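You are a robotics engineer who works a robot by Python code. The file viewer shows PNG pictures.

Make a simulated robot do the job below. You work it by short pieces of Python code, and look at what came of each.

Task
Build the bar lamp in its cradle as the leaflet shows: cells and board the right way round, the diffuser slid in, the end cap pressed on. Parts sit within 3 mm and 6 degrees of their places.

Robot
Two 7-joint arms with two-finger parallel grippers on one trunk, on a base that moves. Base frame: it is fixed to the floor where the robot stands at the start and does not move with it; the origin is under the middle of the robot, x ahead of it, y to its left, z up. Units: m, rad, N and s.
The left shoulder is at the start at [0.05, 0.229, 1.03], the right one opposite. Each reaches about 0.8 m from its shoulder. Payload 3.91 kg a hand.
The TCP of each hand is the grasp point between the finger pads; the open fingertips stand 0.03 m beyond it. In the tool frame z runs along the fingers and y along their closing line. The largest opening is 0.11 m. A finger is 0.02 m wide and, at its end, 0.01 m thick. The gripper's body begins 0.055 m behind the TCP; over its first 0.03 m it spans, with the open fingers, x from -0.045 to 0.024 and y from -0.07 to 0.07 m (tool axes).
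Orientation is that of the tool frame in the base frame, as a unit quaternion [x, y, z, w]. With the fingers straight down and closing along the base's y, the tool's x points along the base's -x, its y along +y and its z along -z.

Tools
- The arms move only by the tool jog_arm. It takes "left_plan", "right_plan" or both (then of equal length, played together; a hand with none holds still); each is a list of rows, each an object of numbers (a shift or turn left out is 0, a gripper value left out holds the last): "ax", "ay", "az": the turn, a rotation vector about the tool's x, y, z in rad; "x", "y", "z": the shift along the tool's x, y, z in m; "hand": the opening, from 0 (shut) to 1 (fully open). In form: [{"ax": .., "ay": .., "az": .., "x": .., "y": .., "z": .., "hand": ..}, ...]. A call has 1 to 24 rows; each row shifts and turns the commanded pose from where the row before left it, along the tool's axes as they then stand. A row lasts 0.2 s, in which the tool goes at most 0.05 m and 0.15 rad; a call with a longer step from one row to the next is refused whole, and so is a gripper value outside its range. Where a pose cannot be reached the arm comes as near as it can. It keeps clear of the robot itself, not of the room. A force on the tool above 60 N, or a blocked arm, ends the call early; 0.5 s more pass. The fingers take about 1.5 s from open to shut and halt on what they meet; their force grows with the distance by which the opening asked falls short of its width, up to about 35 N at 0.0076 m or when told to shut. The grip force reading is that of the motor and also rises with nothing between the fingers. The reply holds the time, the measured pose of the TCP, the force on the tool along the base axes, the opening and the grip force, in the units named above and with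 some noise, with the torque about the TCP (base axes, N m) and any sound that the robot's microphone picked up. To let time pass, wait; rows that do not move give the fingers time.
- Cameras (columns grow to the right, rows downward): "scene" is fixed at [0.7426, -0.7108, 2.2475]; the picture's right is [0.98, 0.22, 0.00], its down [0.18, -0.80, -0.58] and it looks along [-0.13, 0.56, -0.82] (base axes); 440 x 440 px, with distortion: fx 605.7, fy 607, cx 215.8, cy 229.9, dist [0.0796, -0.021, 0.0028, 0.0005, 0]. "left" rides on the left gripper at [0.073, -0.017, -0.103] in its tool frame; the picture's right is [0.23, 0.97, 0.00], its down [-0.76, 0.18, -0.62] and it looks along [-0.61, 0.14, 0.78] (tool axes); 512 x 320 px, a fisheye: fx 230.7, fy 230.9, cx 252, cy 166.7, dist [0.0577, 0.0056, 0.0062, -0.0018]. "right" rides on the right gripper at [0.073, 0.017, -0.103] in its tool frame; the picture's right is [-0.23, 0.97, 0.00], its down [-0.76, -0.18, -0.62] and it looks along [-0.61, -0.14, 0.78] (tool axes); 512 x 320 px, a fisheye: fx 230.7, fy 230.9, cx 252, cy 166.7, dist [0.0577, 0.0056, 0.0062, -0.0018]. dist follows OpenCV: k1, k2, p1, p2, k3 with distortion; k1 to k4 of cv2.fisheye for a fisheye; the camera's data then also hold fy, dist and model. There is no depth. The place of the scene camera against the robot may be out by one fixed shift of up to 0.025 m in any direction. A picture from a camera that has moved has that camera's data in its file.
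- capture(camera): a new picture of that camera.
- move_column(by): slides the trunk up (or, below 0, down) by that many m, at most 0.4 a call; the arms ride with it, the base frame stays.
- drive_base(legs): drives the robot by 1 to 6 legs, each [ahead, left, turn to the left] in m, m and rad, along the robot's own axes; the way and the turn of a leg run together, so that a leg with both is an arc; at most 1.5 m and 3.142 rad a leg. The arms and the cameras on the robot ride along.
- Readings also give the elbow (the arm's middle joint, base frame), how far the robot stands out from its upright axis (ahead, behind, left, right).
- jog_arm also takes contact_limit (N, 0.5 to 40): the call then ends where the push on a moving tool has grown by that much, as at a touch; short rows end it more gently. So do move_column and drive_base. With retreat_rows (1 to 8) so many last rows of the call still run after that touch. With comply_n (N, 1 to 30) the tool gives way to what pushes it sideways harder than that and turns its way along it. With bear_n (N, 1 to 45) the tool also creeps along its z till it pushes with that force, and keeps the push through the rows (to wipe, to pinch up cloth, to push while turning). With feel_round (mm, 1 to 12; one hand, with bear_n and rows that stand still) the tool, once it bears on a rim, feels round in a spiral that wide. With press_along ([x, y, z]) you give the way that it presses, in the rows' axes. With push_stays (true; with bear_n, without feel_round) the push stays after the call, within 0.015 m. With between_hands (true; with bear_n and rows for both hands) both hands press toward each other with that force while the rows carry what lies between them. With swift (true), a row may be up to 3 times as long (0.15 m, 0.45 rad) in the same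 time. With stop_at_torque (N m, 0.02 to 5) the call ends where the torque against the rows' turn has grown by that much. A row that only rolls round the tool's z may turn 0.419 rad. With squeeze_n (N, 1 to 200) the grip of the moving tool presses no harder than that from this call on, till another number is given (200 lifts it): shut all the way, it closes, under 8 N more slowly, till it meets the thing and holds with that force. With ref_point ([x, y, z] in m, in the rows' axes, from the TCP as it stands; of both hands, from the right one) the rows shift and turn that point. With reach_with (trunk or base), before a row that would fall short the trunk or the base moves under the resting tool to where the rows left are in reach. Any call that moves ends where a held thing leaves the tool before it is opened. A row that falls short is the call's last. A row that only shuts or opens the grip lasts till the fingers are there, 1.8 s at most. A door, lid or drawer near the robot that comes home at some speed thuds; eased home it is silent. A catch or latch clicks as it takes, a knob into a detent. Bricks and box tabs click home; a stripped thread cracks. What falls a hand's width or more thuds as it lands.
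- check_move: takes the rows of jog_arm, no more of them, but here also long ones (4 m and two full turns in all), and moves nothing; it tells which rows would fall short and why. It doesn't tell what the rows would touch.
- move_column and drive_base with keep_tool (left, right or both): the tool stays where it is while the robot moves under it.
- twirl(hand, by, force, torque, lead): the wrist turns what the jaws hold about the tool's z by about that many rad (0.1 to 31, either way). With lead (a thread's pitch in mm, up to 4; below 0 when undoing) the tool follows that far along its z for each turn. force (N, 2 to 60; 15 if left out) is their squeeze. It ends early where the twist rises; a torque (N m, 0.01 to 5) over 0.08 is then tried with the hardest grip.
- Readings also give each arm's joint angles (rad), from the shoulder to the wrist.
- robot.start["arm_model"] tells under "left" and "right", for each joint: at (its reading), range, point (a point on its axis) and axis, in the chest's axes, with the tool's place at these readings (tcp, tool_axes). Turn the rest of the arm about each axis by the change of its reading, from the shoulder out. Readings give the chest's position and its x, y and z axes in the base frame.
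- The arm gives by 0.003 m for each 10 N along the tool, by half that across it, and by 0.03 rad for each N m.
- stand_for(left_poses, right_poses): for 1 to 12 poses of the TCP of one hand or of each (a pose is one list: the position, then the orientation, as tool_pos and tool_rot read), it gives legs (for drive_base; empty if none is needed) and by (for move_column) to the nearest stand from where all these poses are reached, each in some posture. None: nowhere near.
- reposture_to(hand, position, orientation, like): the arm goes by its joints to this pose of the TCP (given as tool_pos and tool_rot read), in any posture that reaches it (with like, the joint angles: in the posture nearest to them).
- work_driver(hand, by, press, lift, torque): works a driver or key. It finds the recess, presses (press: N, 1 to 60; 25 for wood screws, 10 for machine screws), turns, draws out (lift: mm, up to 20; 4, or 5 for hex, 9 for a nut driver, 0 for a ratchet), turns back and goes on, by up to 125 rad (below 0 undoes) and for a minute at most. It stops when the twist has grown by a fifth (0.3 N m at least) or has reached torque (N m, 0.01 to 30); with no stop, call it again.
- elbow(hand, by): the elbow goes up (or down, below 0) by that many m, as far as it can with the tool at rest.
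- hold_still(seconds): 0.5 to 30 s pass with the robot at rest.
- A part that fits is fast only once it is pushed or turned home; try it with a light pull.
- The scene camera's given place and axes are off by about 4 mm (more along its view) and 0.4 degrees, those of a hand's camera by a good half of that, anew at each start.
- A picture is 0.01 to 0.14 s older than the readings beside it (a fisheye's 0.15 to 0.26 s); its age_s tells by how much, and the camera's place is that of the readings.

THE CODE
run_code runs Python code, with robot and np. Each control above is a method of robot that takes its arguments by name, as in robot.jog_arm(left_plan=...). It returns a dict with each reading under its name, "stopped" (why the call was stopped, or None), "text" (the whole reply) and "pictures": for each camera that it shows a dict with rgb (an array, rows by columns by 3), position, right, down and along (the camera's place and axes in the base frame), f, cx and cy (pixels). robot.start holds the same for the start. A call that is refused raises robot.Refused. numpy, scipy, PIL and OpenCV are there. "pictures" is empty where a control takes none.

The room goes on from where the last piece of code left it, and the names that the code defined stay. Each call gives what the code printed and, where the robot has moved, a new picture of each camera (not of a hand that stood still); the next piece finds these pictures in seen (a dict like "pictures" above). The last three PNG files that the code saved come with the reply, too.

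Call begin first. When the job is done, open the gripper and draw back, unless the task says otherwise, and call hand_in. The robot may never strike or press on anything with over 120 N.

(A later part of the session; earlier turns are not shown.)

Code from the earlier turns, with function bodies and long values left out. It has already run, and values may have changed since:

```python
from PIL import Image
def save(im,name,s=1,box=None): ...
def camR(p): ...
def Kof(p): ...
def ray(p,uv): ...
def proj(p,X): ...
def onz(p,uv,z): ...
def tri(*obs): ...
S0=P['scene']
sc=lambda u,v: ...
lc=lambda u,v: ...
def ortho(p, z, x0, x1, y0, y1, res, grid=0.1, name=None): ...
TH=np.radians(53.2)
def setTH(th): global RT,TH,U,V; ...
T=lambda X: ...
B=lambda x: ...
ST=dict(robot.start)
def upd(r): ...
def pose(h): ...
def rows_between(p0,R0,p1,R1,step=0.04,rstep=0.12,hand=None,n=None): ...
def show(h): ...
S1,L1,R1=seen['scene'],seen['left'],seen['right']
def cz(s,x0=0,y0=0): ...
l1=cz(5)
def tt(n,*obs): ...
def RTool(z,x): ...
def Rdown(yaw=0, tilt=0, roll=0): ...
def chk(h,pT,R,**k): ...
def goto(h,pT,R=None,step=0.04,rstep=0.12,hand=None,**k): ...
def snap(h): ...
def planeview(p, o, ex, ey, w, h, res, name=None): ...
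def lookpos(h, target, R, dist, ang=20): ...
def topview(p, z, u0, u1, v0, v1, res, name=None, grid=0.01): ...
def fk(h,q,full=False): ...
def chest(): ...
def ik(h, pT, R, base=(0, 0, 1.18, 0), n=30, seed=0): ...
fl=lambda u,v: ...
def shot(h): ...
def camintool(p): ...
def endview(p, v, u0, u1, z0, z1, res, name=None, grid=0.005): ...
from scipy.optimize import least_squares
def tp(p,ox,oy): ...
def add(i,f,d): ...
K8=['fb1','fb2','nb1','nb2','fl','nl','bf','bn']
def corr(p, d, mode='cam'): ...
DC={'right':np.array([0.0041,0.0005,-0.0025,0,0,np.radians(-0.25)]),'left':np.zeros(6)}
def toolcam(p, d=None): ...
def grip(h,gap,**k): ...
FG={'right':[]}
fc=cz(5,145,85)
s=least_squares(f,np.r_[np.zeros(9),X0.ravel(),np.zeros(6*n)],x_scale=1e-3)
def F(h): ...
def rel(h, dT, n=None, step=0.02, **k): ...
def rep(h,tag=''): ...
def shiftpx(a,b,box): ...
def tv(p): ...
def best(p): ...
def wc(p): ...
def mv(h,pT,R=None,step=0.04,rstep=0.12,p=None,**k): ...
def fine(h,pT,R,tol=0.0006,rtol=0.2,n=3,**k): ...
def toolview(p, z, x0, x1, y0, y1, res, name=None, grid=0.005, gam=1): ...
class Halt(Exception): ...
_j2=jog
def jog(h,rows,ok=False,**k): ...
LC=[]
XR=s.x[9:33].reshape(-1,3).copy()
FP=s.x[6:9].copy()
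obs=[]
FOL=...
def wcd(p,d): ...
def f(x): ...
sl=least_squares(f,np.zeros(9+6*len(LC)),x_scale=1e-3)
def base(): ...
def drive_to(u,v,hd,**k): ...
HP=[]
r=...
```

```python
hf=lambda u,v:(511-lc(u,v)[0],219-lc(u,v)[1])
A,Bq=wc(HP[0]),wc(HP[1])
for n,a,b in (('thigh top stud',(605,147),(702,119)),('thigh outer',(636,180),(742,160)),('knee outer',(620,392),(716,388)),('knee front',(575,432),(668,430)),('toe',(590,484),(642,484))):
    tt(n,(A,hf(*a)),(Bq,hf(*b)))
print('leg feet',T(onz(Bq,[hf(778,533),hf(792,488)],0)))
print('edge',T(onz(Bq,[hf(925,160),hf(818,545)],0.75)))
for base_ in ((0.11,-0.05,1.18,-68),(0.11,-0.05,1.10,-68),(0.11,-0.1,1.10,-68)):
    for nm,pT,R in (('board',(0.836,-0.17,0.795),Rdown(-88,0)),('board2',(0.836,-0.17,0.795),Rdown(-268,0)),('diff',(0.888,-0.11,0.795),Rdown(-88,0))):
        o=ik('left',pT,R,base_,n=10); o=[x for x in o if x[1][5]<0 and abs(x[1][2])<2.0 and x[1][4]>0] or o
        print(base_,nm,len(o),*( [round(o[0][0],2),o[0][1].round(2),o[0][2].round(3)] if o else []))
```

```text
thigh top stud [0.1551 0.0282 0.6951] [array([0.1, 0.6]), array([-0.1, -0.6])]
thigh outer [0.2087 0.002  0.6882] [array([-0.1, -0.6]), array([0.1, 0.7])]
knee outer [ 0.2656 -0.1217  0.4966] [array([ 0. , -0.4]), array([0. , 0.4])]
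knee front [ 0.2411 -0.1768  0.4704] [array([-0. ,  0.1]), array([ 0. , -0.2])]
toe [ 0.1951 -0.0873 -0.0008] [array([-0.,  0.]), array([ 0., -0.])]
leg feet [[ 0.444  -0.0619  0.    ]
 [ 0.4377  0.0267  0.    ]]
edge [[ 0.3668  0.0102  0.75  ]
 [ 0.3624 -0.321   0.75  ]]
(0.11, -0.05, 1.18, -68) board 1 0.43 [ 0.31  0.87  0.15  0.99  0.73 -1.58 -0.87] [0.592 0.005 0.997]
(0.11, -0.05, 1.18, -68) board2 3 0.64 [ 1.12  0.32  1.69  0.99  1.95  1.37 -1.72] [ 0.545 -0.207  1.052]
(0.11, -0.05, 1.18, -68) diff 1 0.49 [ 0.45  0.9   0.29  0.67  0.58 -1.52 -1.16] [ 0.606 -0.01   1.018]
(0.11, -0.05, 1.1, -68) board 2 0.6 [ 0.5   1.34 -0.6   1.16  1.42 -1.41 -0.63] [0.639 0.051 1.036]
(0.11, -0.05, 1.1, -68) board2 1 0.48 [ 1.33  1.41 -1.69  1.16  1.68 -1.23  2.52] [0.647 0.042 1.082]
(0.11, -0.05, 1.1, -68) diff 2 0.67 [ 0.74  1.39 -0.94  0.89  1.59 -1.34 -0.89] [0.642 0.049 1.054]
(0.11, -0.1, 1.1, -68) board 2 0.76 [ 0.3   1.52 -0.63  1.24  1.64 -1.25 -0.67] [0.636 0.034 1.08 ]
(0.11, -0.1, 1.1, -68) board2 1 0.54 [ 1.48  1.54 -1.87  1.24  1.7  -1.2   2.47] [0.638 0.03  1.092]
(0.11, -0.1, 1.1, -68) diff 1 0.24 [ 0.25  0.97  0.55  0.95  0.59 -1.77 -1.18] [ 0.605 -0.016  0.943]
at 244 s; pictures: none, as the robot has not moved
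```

```python
mv('left',np.array((0.40,-0.28,1.02)),Rdown(-180,0))
mv('left',np.array((0.46,-0.22,1.05)),Rdown(-90,0)); show('left')
drive_to(0.12,-0.07,-67.7)
r=upd(robot.move_column(by=-0.04)); print(r['stopped']); show('left')
mv('left',np.array((0.66,-0.06,1.02)),Rdown(-88,0)); show('left')
chk('left',(0.85,-0.10,0.90),Rdown(-88,0))
```

```text
left T [ 0.4605 -0.2201  1.0514] z [ 0.  0. -1.] y [1.    0.001 0.   ] gap 0.0503 gf 0.1 F [-0.4  0.2  0.7] q [1.497, 1.449, -1.255, 2.26, 1.719, -1.765, 0.436] elb [0.568 0.058 1.183]
stopped in leg 1: the robot was blocked (trunk on something outside, left, 0.74 m up); the commanded pose is now the measured one [  0.11   -0.068 -67.639] [0.369, 0.295, 0.598, 0.592]
Traceback (most recent call last):
  File "code47", line 4, in <module>
    drive_to(0.12,-0.07,-67.7)
    ~~~~~~~~^^^^^^^^^^^^^^^^^^
  File "code44", line 10, in drive_to
    if r['stopped']: raise Halt(r['stopped'])
                     ^^^^^^^^^^^^^^^^^^^^^^^^
Halt: stopped in leg 1: the robot was blocked (trunk on something outside, left, 0.74 m up); the commanded pose is now the measured one
at 254 s; pictures: scene, right, left
```

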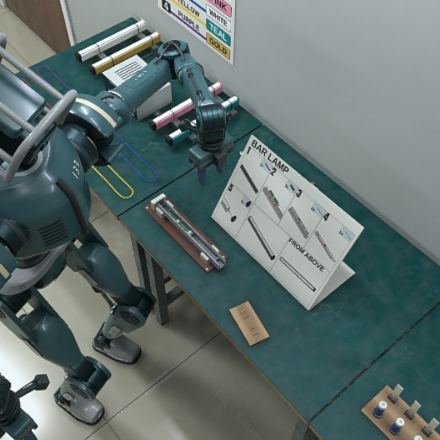

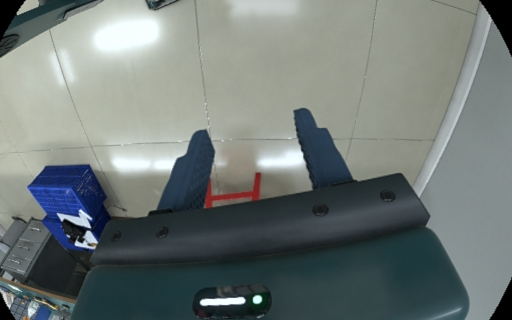

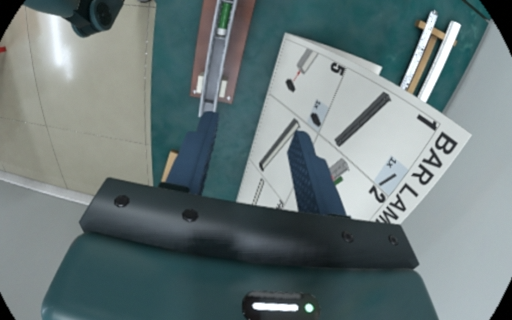

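```python
drive_to(0.09,-0.068,-67.64)
show('left')
mv('left',np.array((0.62,-0.06,1.05)),Rdown(-88,0))
r=upd(robot.move_column(by=-0.07)); print(r['stopped'],base(),ST['chest position']); show('left')
for pT in ((0.85,-0.10,0.90),(0.836,-0.17,0.795),(0.888,-0.11,0.795),(0.888,-0.17,0.795)):
    chk('left',pT,Rdown(-88,0))
a=S0['rgb'].astype(float); b=robot.capture(camera='scene')['pictures']['scene']['rgb']
save(np.hstack([S1['rgb'][120:360,130:370],b[120:360,130:370]]),'a.png',3)
```

```text
None [  0.09   -0.069 -67.524] [0.369, 0.295, 0.598, 0.593]
left T [ 0.5195 -0.2404  1.051 ] z [ 0.004  0.001 -1.   ] y [ 1.    -0.005  0.004] gap 0.0503 gf 0.0 F [-1.4 -0.6  0.1] q [1.497, 1.449, -1.257, 2.26, 1.719, -1.763, 0.433] elb [0.625 0.033 1.177]
['stops so far: 1']
None (np.float64(0.09191697536442667), np.float64(-0.06811218422466997), np.float64(-67.52394487827058)) [0.1096, 0.0328, 1.1105]
left T [ 0.6191 -0.0609  0.9793] z [ 0.003 -0.001 -1.   ] y [0.999 0.033 0.003] gap 0.0503 gf 0.0 F [ 0.1  0.8 -0.5] q [1.538, 2.155, -1.326, 2.231, 1.717, -1.726, -0.267] elb [0.514 0.218 1.123]
every row is in reach
every row is in reach
every row is in reach
every row is in reach
at 258 s; pictures: scene, right, left, a.png
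```

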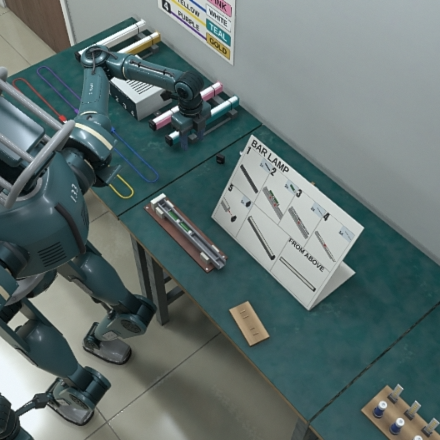

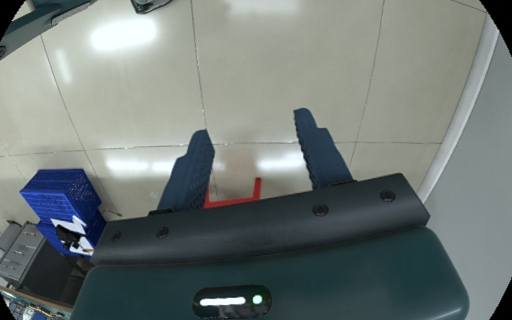

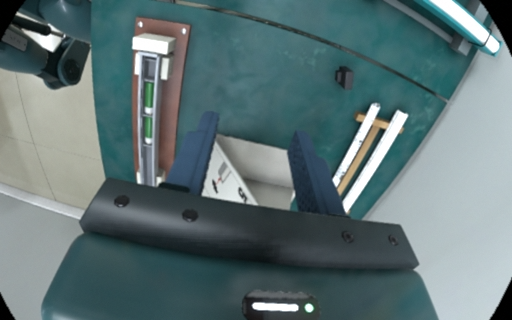

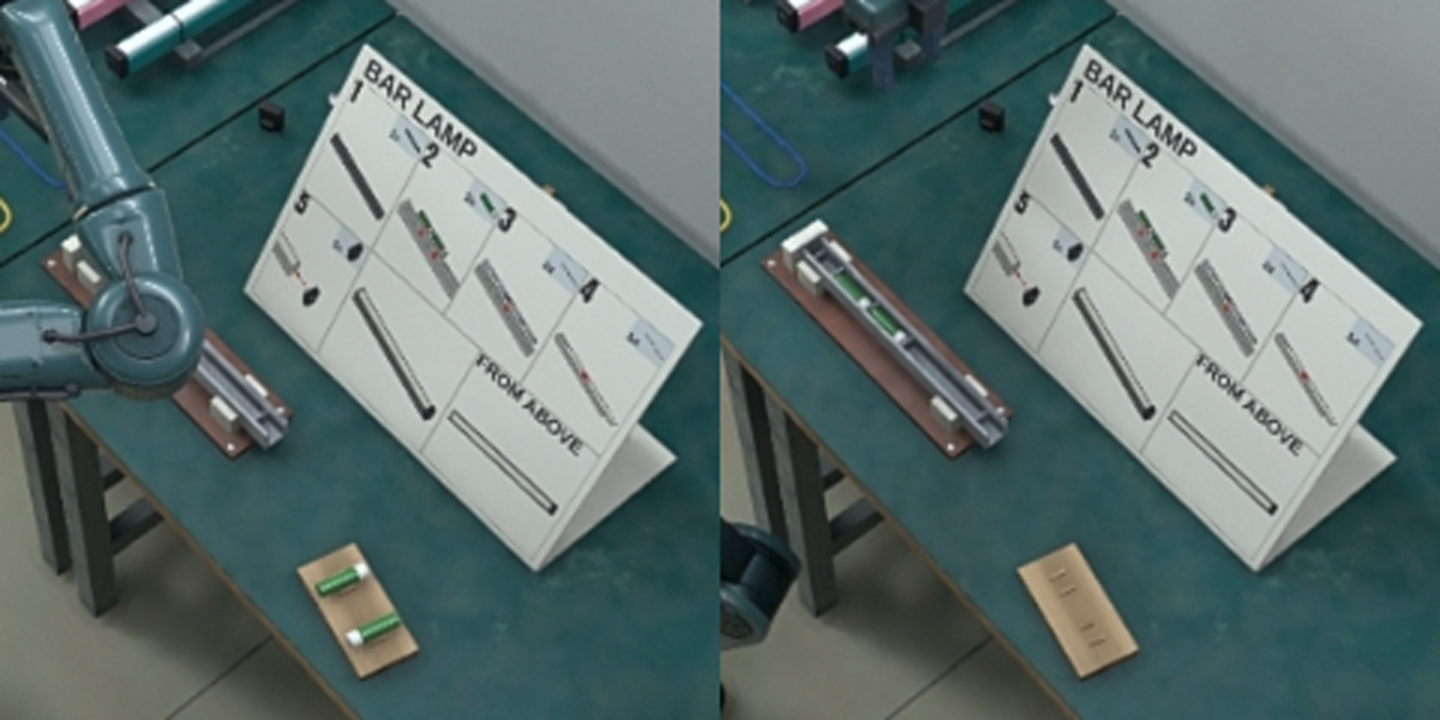

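```python
def armclear(h):
    c,Rc=chest(); t,Rt,pts,_=fk(h,ST[h+'_joint angles'],True)
    el,wr,tc=[T(c+Rc@x) for x in (pts[3],pts[5],t)]
    s=np.linspace(0,1,30)[:,None]
    L=np.vstack([np.array([0.735,-0.185,1.01])+s*np.array([0,-0.41,0]),np.array([0.735,-0.185,1.01])+s*np.array([-0.15,0,-0.26])])
    d=lambda a,b: np.linalg.norm((a+s*(b-a))[:,None]-L[None],axis=2).min()
    return 'forearm %.3f hand %.3f'%(d(el,wr),d(wr,tc))
grip('left',0.10)
RV=[]
for pT,R in (((0.80,-0.06,0.93),Rdown(-88,0)),((0.862,-0.10,0.86),Rdown(-88,0)),((0.862,-0.16,0.86),Rdown(-88,0))):
    mv('left',np.array(pT),R,step=0.03); p=shot('left'); RV.append(p); print(T(wc(p)['position']),armclear('left'))
show('left')
for i,p in enumerate(RV[1:]): topview(wc(p),0.77,0.80,0.92,-0.30,-0.03,0.0002,'r%d.png'%i)
```

```text
['stops so far: 1']
['stops so far: 1']
[0.7783 0.015  1.0351] forearm 0.179 hand 0.142
['stops so far: 1']
[ 0.8405 -0.0262  0.9638] forearm 0.150 hand 0.154
['stops so far: 1']
[ 0.8396 -0.086   0.9653] forearm 0.111 hand 0.129
left T [ 0.8618 -0.1611  0.8589] z [-0.003  0.001 -1.   ] y [ 0.999  0.035 -0.003] gap 0.0997 gf 0.1 F [-0.2  0.3  0.2] q [1.424, 1.407, -1.609, 0.962, 1.656, -1.41, -0.806] elb [0.629 0.022 1.099]
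at 266 s; pictures: scene, left, r0.png, r1.png
```

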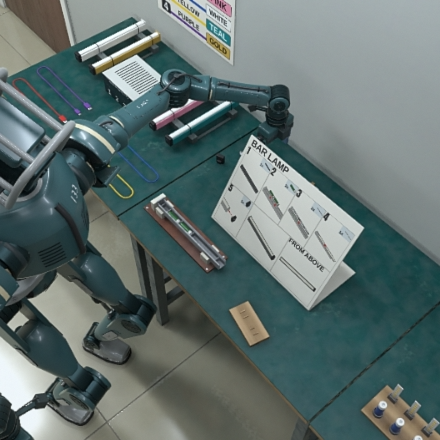

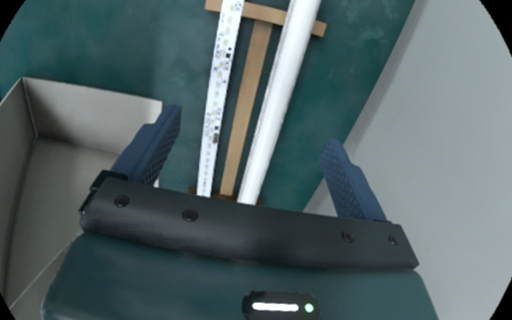

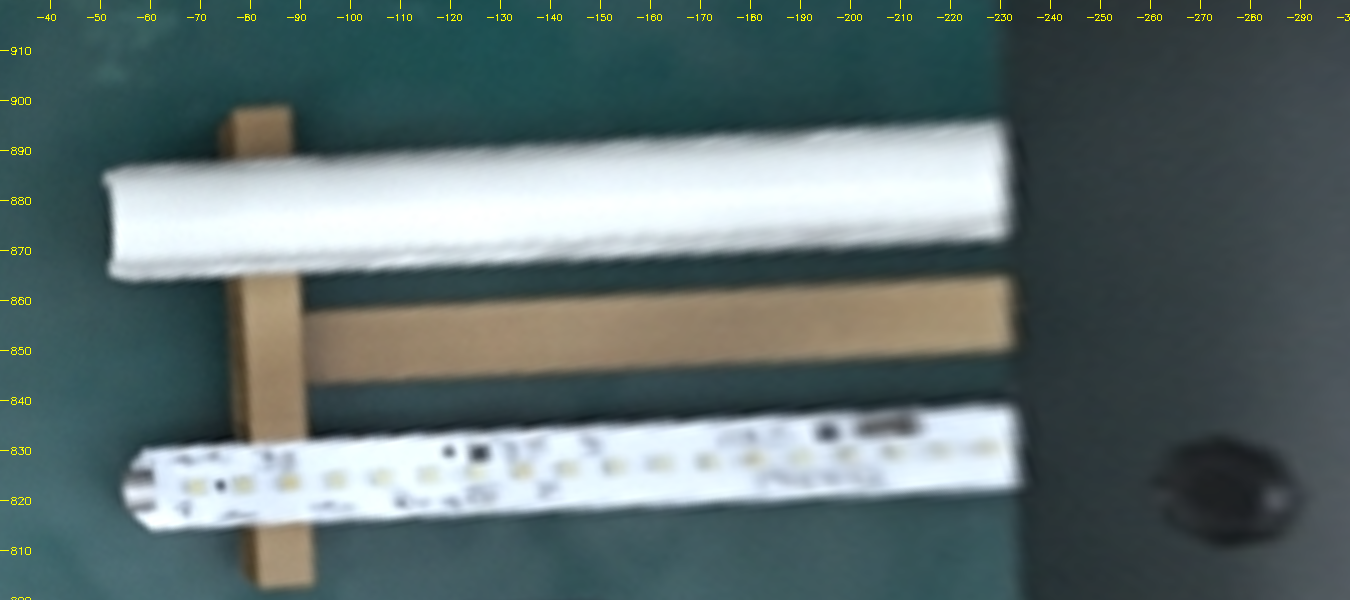

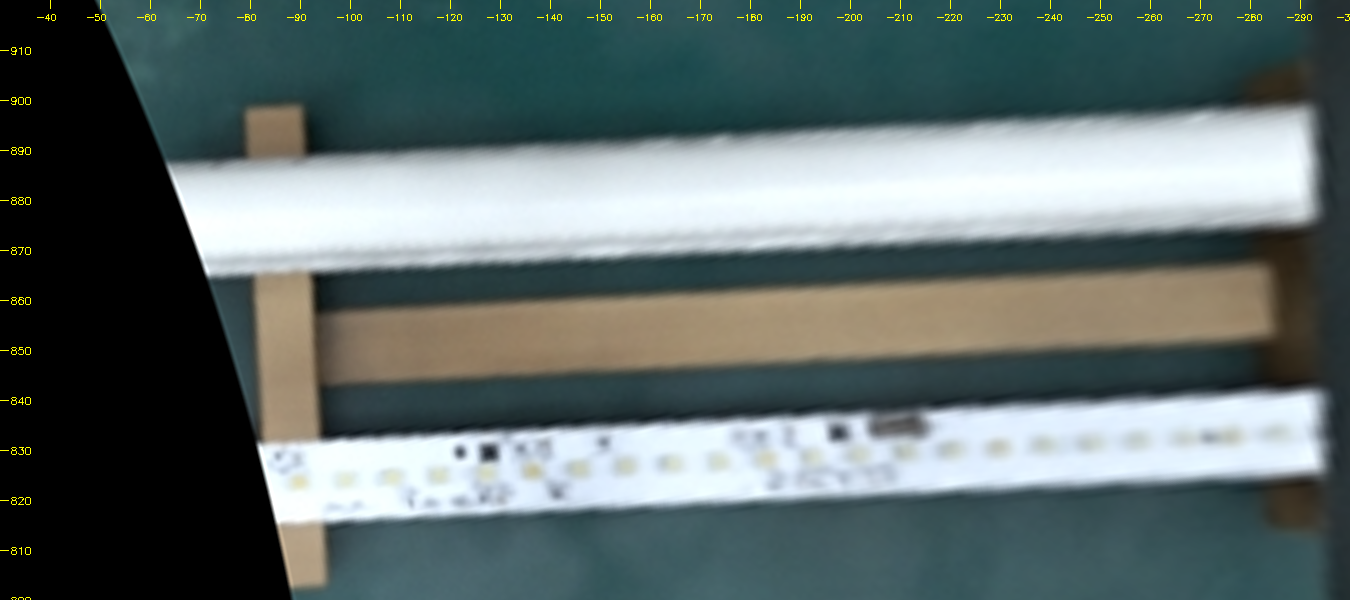

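```python
_j3=_j2
def _j2(h,rows,**k):
    r=upd(robot.jog_arm(**{h+'_plan':rows},**k))
    if r['stopped']: print('STOPPED',r['stopped'])
    ex=[l for l in r['text'].split('\n') if not any(l.startswith(s) for s in ('time_s','left_','right_','trunk travel','robot x','stands out','chest',h+' joints allow','stops so far','stopped in'))]
    if ex: print(ex)
    return r
mv('left',np.array((0.865,-0.19,0.90)),Rdown(-87.2,0),step=0.02); print(armclear('left'))
mv('left',np.array((0.865,-0.25,0.90)),Rdown(-87.2,0),step=0.02); p=shot('left'); RV.append(p); print(T(wc(p)['position']),armclear('left')); show('left')
topview(wc(p),0.7636,0.80,0.92,-0.38,-0.14,0.0002,'r0.png')
mv('left',np.array((0.87,-0.10,0.88)),Rdown(-87.2,0),step=0.03)
R=Rdown(-87.2,35); pt=np.array((0.875,-0.03,0.82)); chk('left',pt,R)
mv('left',pt,R,step=0.02); p=shot('left'); RV.append(p); print(T(wc(p)['position']),armclear('left')); show('left')
im=endview(wc(p),-0.052,0.81,0.90,0.745,0.79,0.00007); Image.fromarray(im).save('r1.png')
save(p['rgb'][::-1,::-1],'r2.png',7,(190,120,370,260))
```

```text
forearm 0.114 hand 0.130
[ 0.8403 -0.1757  1.004 ] forearm 0.090 hand 0.128
left T [ 0.8643 -0.2497  0.9   ] z [ 0.006  0.    -1.   ] y [0.999 0.047 0.006] gap 0.0997 gf 0.0 F [ 0.3 -0.2 -0.5] q [1.508, 1.147, -1.532, 0.721, 1.564, -1.536, -0.766] elb [ 0.63  -0.061  1.099]
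every row is in reach
[0.8499 0.0901 0.8628] forearm 0.279 hand 0.266
left T [ 0.8758 -0.0305  0.8204] z [ 0.029 -0.57  -0.821] y [0.999 0.049 0.001] gap 0.0997 gf 0.0 F [0.3 0.6 0. ] q [1.307, 1.705, -2.002, 0.85, 2.789, -1.052, -1.672] elb [0.601 0.109 1.102]
at 275 s; pictures: scene, left, r0.png, r1.png, r2.png
```

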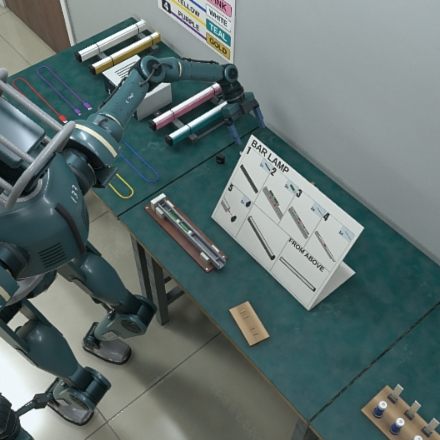

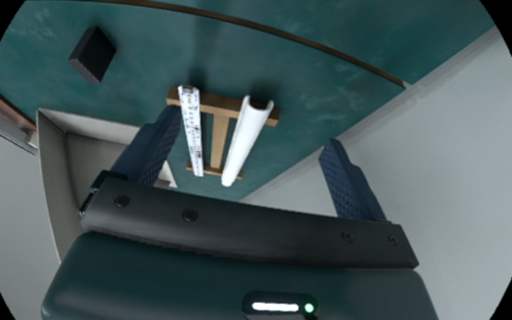

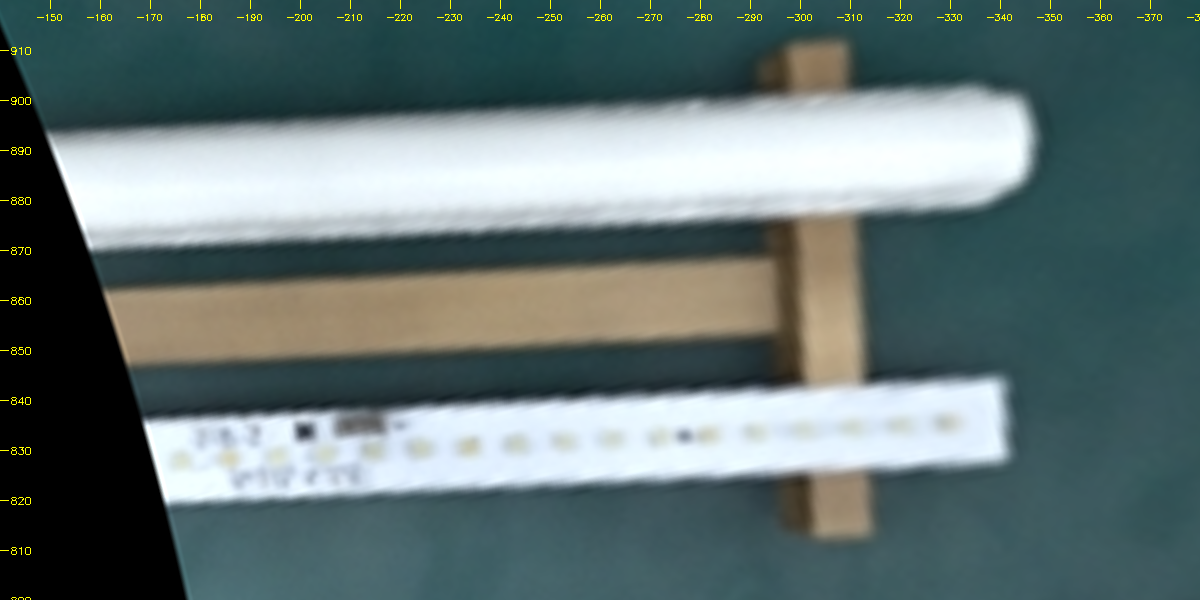

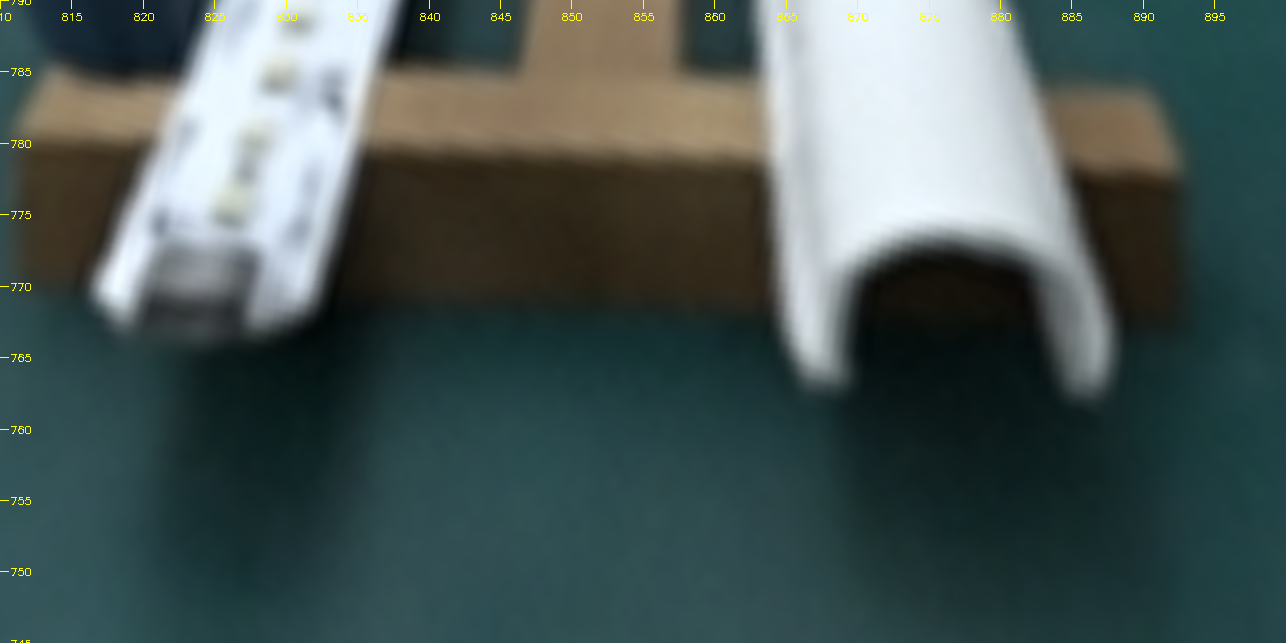

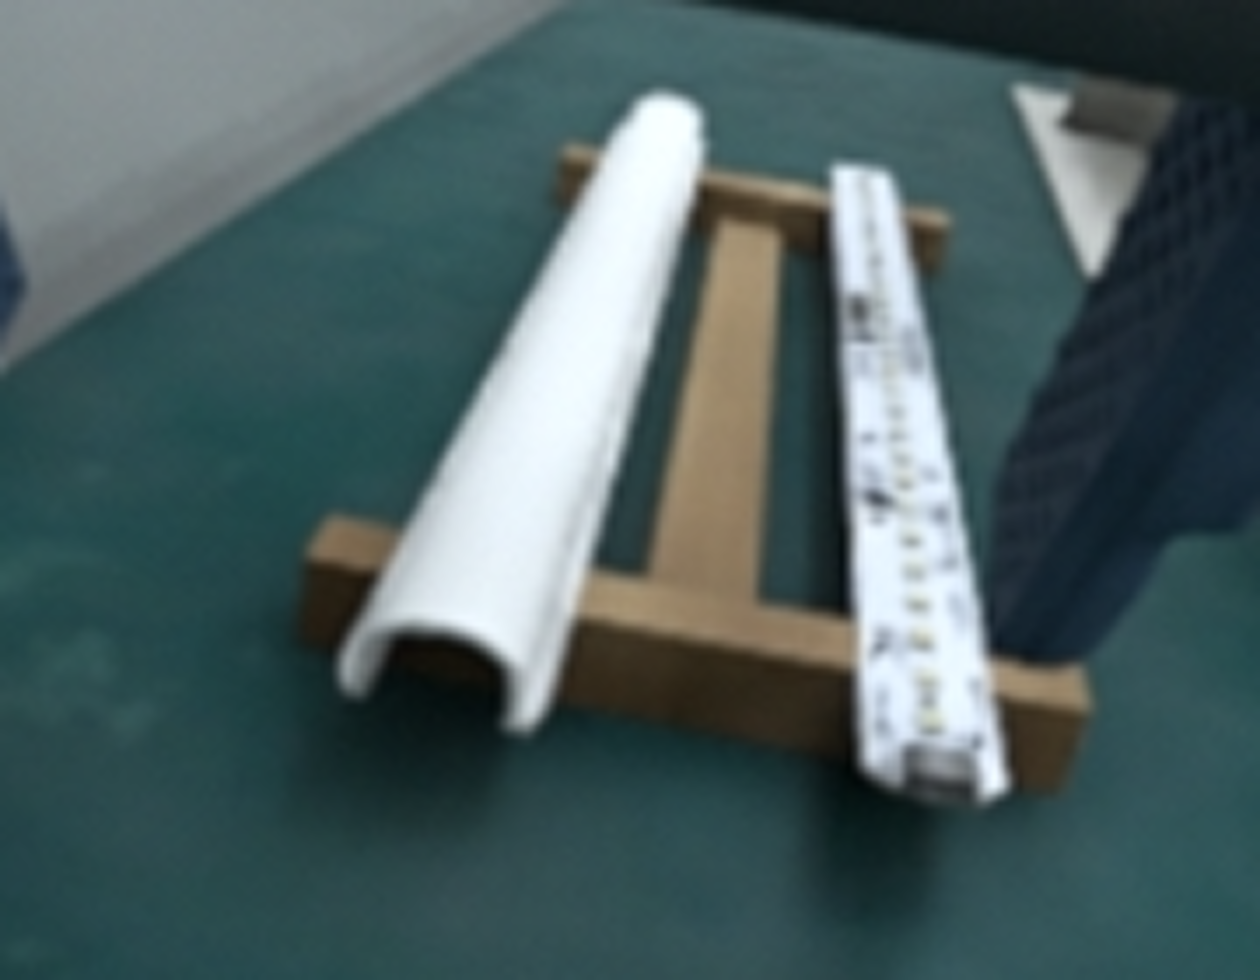

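```python
Rg=Rdown(-87.2,0)
mv('left',np.array((0.85,-0.08,0.86)),Rg,step=0.025)
grip('left',0.026)
mv('left',np.array((0.8275,-0.168,0.84)),Rg,step=0.02); print(armclear('left'))
p=fine('left',(0.8275,-0.168,0.806),Rg,n=2,step=0.012); print(armclear('left')); show('left')
toolview(p,T(best(p)[0])[2]-0.7636,-0.06,0.075,-0.035,0.035,0.00013,'a.png');
```

```text
forearm 0.085 hand 0.094
fine 2 [ 0.3 -0.7  0.2] [0.17 0.13 0.01] F [-0.5  0.2  0.3]
forearm 0.078 hand 0.096
left T [ 0.828 -0.168  0.806] z [-0.001  0.004 -1.   ] y [ 0.999  0.049 -0.001] gap 0.0261 gf 0.1 F [-0.5  0.2  0.3] q [1.108, 1.435, -1.41, 1.127, 1.644, -1.279, -0.661] elb [0.626 0.031 1.081]
at 283 s; pictures: scene, left, a.png
```

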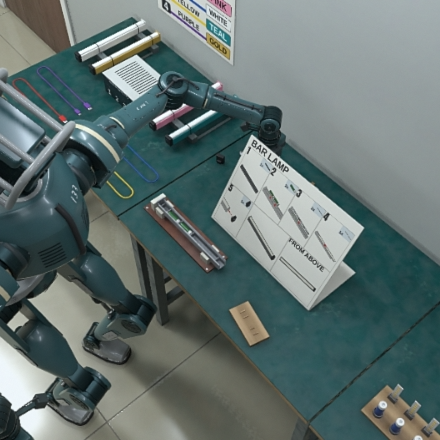

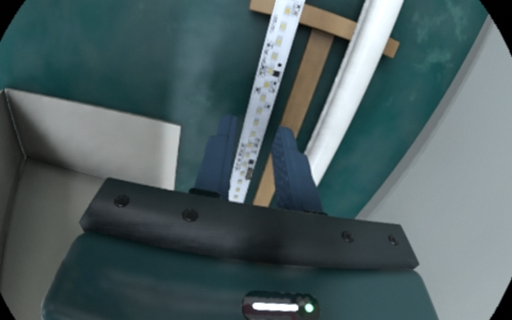

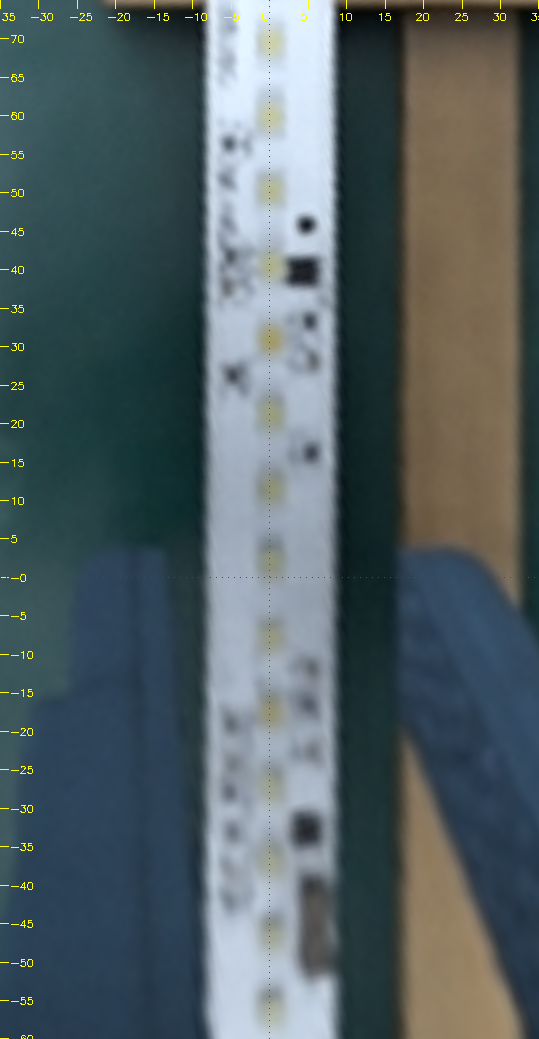

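```python
rel('left',(0,0,-0.012),n=3)
p=shot('left'); pos=T(best(p)[0]); print(pos)
mv('left',np.array((0.8279,-0.1685,0.7878)),Rg,step=0.002,p=p,contact_limit=3)
p=shot('left'); print(T(best(p)[0]),F('left'),armclear('left'))
r=jog('left',[dict(hand=0.0),{},{}],squeeze_n=20); show('left')
p=shot('left'); a=toolview(p,0.0243,-0.06,0.075,-0.025,0.025,0.00013); pg0=p
rel('left',(0,0,0.006),n=3); p=shot('left'); show('left')
b=toolview(p,0.0243,-0.06,0.075,-0.025,0.025,0.00013)
upd(robot.hold_still(seconds=5)); p=shot('left'); show('left')
c=toolview(p,0.0243,-0.06,0.075,-0.025,0.025,0.00013)
Image.fromarray(np.hstack([a,b,c])).save('a.png')
```

```text
[ 0.8269 -0.1681  0.7932]
[ 0.827  -0.1694  0.7876] [ 0.0593 -0.5801  0.4   ] forearm 0.078 hand 0.100
left T [ 0.8282 -0.1684  0.7874] z [-0.004 -0.001 -1.   ] y [ 0.999  0.049 -0.004] gap 0.0148 gf 20.4 F [-0.3  0.1  0.2] q [1.068, 1.412, -1.419, 1.093, 1.67, -1.234, -0.681] elb [0.624 0.031 1.075]
left T [ 0.8271 -0.1691  0.7939] z [-0.004 -0.001 -1.   ] y [ 0.999  0.049 -0.004] gap 0.0148 gf 19.9 F [ 1.2 -0.7 -0.2] q [1.079, 1.419, -1.412, 1.101, 1.663, -1.25, -0.677] elb [0.629 0.029 1.078]
left T [ 0.8271 -0.1691  0.7938] z [-0.004 -0.001 -1.   ] y [ 0.999  0.049 -0.004] gap 0.0148 gf 20.1 F [0.2 0.1 0.5] q [1.079, 1.419, -1.412, 1.101, 1.663, -1.25, -0.677] elb [0.629 0.029 1.078]
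at 294 s; pictures: scene, left, a.png
```

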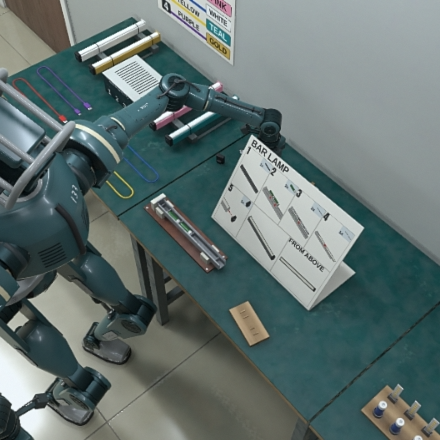

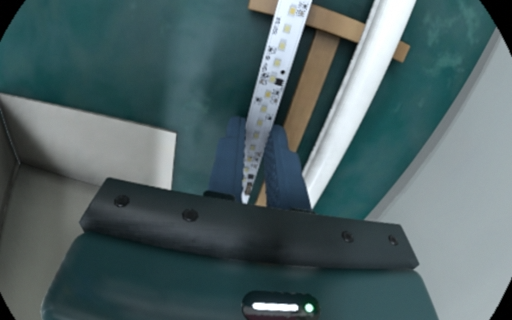

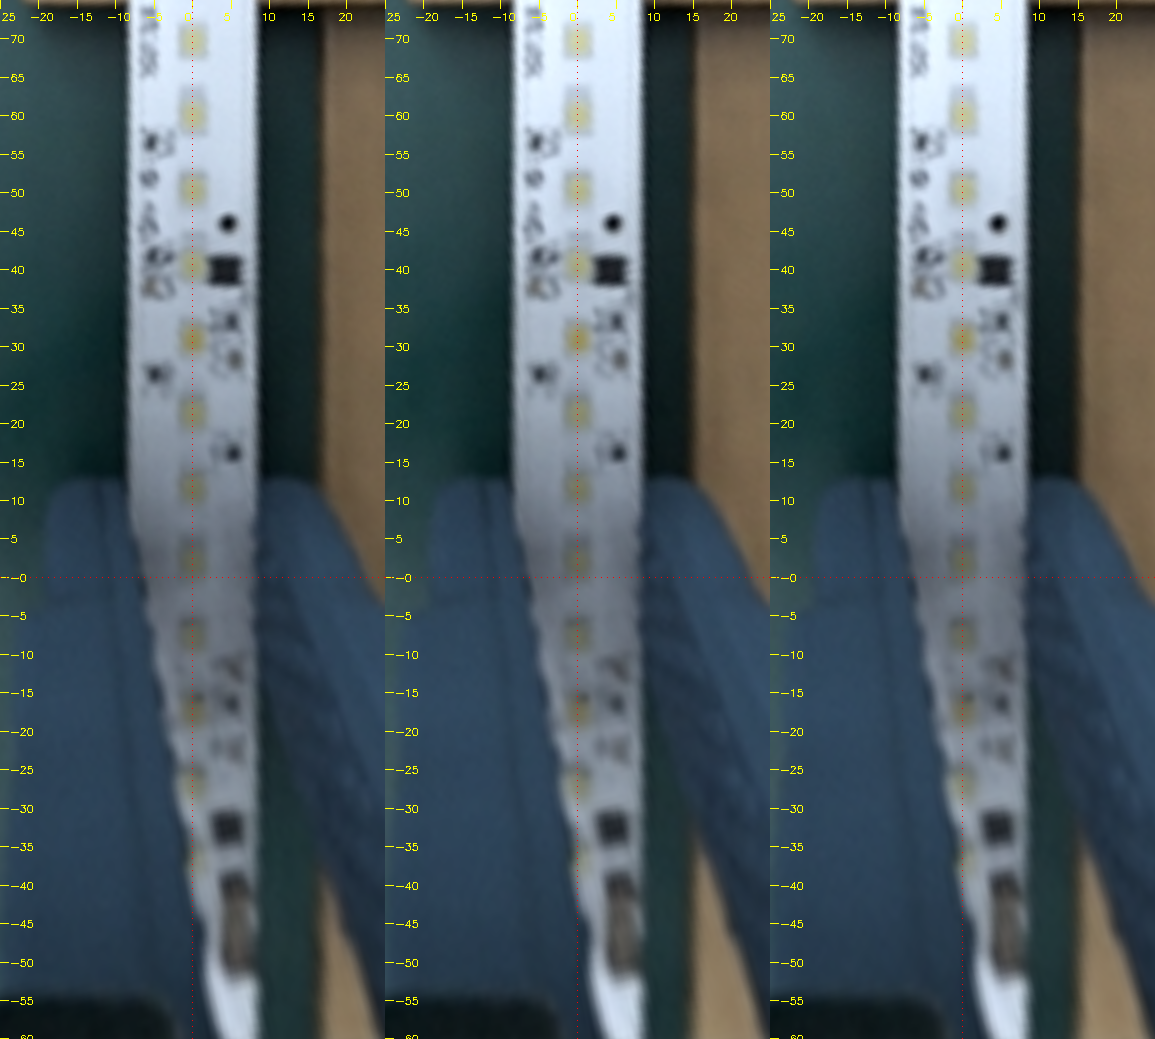

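```python
rel('left',(0,0,0.04),step=0.01)
mv('left',np.array((0.825,-0.08,0.87)),Rg,step=0.015)
mv('left',np.array((0.825,-0.08,1.05)),Rg,step=0.02); show('left')
r=upd(robot.move_column(by=0.06)); print(r['stopped'],ST['chest position']); show('left')
p=shot('left'); save(p['rgb'],'a.png',2.5); pl=p
for pT in ((0.55,-0.2,1.10),): chk('left',pT,Rg)
```

```text
left T [ 0.8245 -0.0793  1.0501] z [ 0.003  0.003 -1.   ] y [0.999 0.047 0.003] gap 0.0148 gf 20.1 F [-0.2 -0.3 -0.1] q [1.321, 1.637, -0.871, 1.22, 1.421, -1.997, -0.785] elb [0.61  0.088 1.118]
None [0.1094, 0.0329, 1.1666]
left T [ 0.8253 -0.0794  1.1087] z [ 0.003  0.003 -1.   ] y [0.999 0.047 0.003] gap 0.0148 gf 19.5 F [-0.6 -0.9  0.3] q [1.4, 1.637, -0.953, 1.223, 1.417, -1.993, -0.784] elb [0.609 0.091 1.178]
every row is in reach
at 303 s; pictures: scene, right, left, a.png
```

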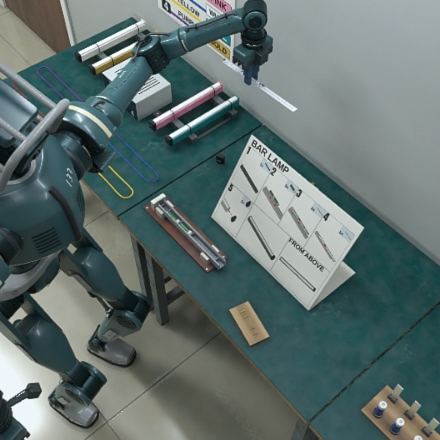

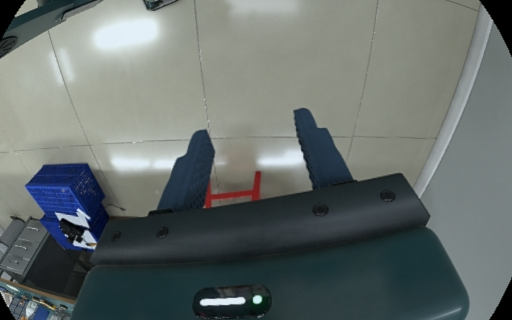

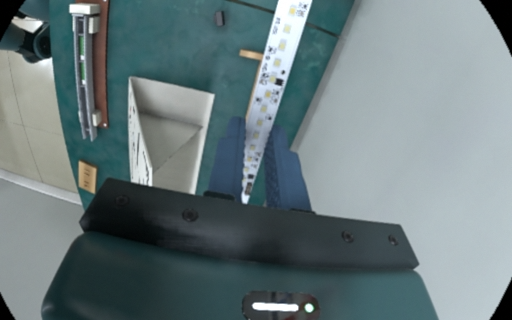

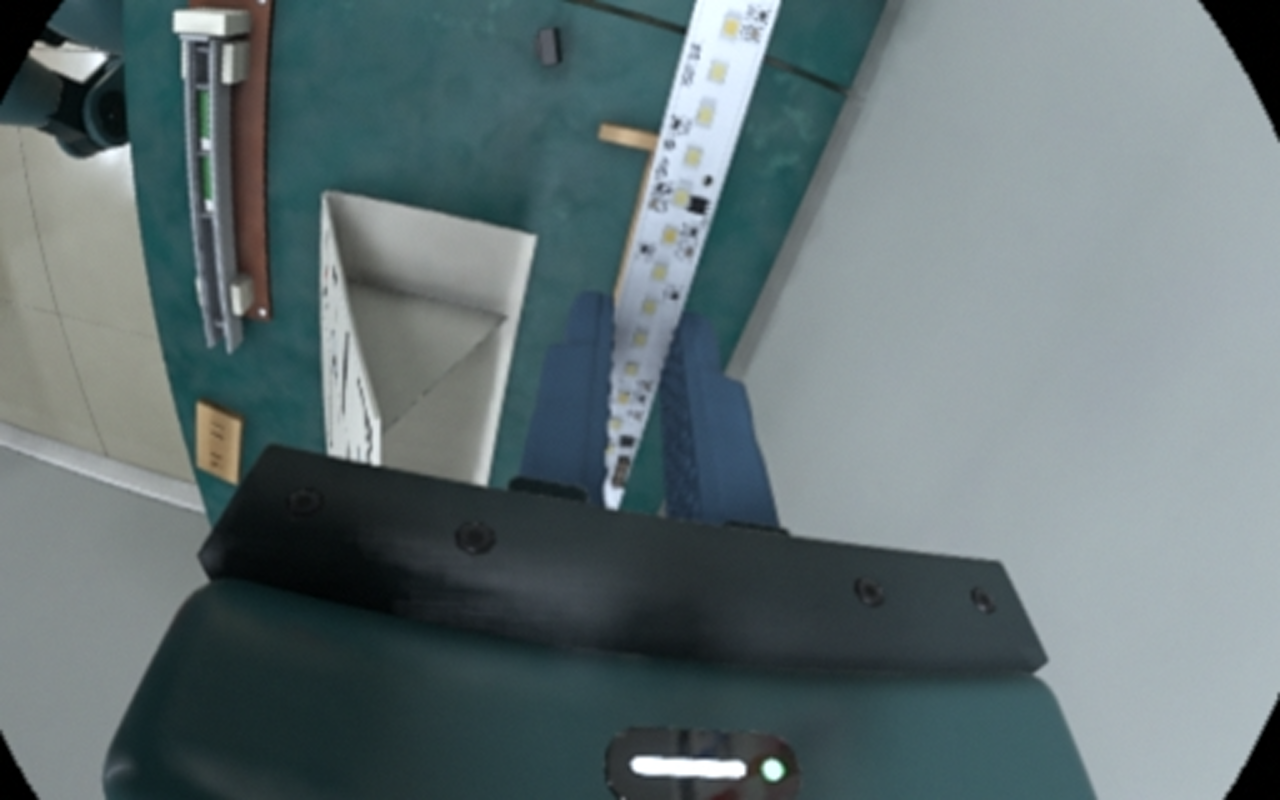

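```python
X=T(tt('leaf top',(wc(pl),lc(383,418)),(L1,l1(190,1101))))
if X[2]<1.035:
    mv('left',np.array((0.62,-0.14,1.108)),Rg,step=0.02); show('left')
    mv('left',np.array((0.50,-0.28,1.02)),Rg,step=0.02)
    mv('left',np.array((0.49,-0.28,0.94)),Rg,step=0.02); show('left')
    mv('left',np.array((0.49,-0.28,0.94)),Rdown(-180,0),rstep=0.07); show('left')
    chk('left',(0.481,-0.28,0.83),Rdown(-270,0))
    mv('left',np.array((0.485,-0.28,0.93)),Rdown(-270,0),rstep=0.07); show('left')
```

```text
leaf top [ 0.7337 -0.1921  1.0096] [array([-0.,  0.]), array([ 0., -0.])]
left T [ 0.6186 -0.1391  1.1106] z [ 0.001 -0.004 -1.   ] y [0.999 0.049 0.001] gap 0.0148 gf 20.4 F [-0.1 -0.1 -0.7] q [1.063, 1.89, -0.709, 2.073, 1.895, -1.815, -0.047] elb [0.572 0.147 1.218]
left T [ 0.492  -0.2797  0.9395] z [-0.003 -0.003 -1.   ] y [ 0.999  0.047 -0.003] gap 0.0148 gf 20.2 F [-0.6 -0.2 -0.3] q [0.873, 1.223, -0.911, 2.225, 1.389, -1.695, 0.572] elb [ 0.624 -0.01   1.096]
left T [ 0.4903 -0.2803  0.9403] z [ 0.002 -0.001 -1.   ] y [-0.002 -1.     0.001] gap 0.0148 gf 19.9 F [ 0.  -0.4  0.3] q [0.92, 1.232, -0.97, 2.231, 1.393, -1.677, -1.033] elb [ 0.624 -0.01   1.1  ]
every row is in reach
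left T [ 0.4854 -0.2797  0.9298] z [-0.002 -0.001 -1.   ] y [-1.     0.001  0.002] gap 0.0148 gf 20.3 F [ 0.4 -0.5 -0.2] q [0.923, 1.227, -1.018, 2.234, 1.368, -1.644, -2.588] elb [ 0.625 -0.015  1.101]
at 322 s; pictures: scene, left
```

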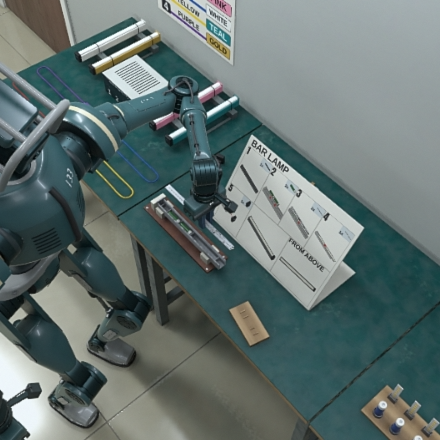

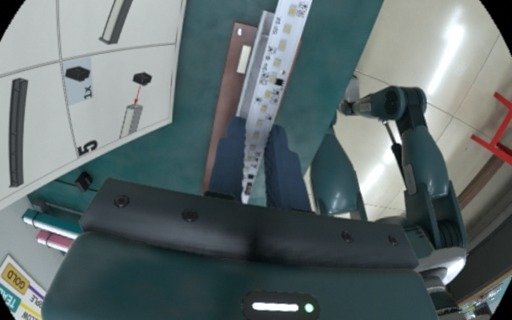

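```python
Rp=Rdown(-270,0)
p=fine('left',(0.481,-0.272,0.84),Rp,n=2,step=0.015); show('left')
z=T(best(p)[0])[2]
a=toolview(p,z-0.794,-0.07,0.095,-0.05,0.05,0.00016); b=toolview(p,z-0.757,-0.1,0.065,-0.05,0.05,0.00016)
Image.fromarray(np.hstack([a,b])).save('a.png')
```

```text
fine 2 [0.  0.3 0.1] [ 0.06  0.01 -0.02] F [ 0.3 -0.3  0. ]
left T [ 0.481  -0.2714  0.8397] z [ 0.  0. -1.] y [-1.     0.001  0.   ] gap 0.0148 gf 20.2 F [ 0.3 -0.3  0. ] q [0.744, 1.201, -1.133, 2.166, 1.148, -1.443, -2.601] elb [ 0.618 -0.008  1.074]
at 325 s; pictures: scene, left, a.png
```

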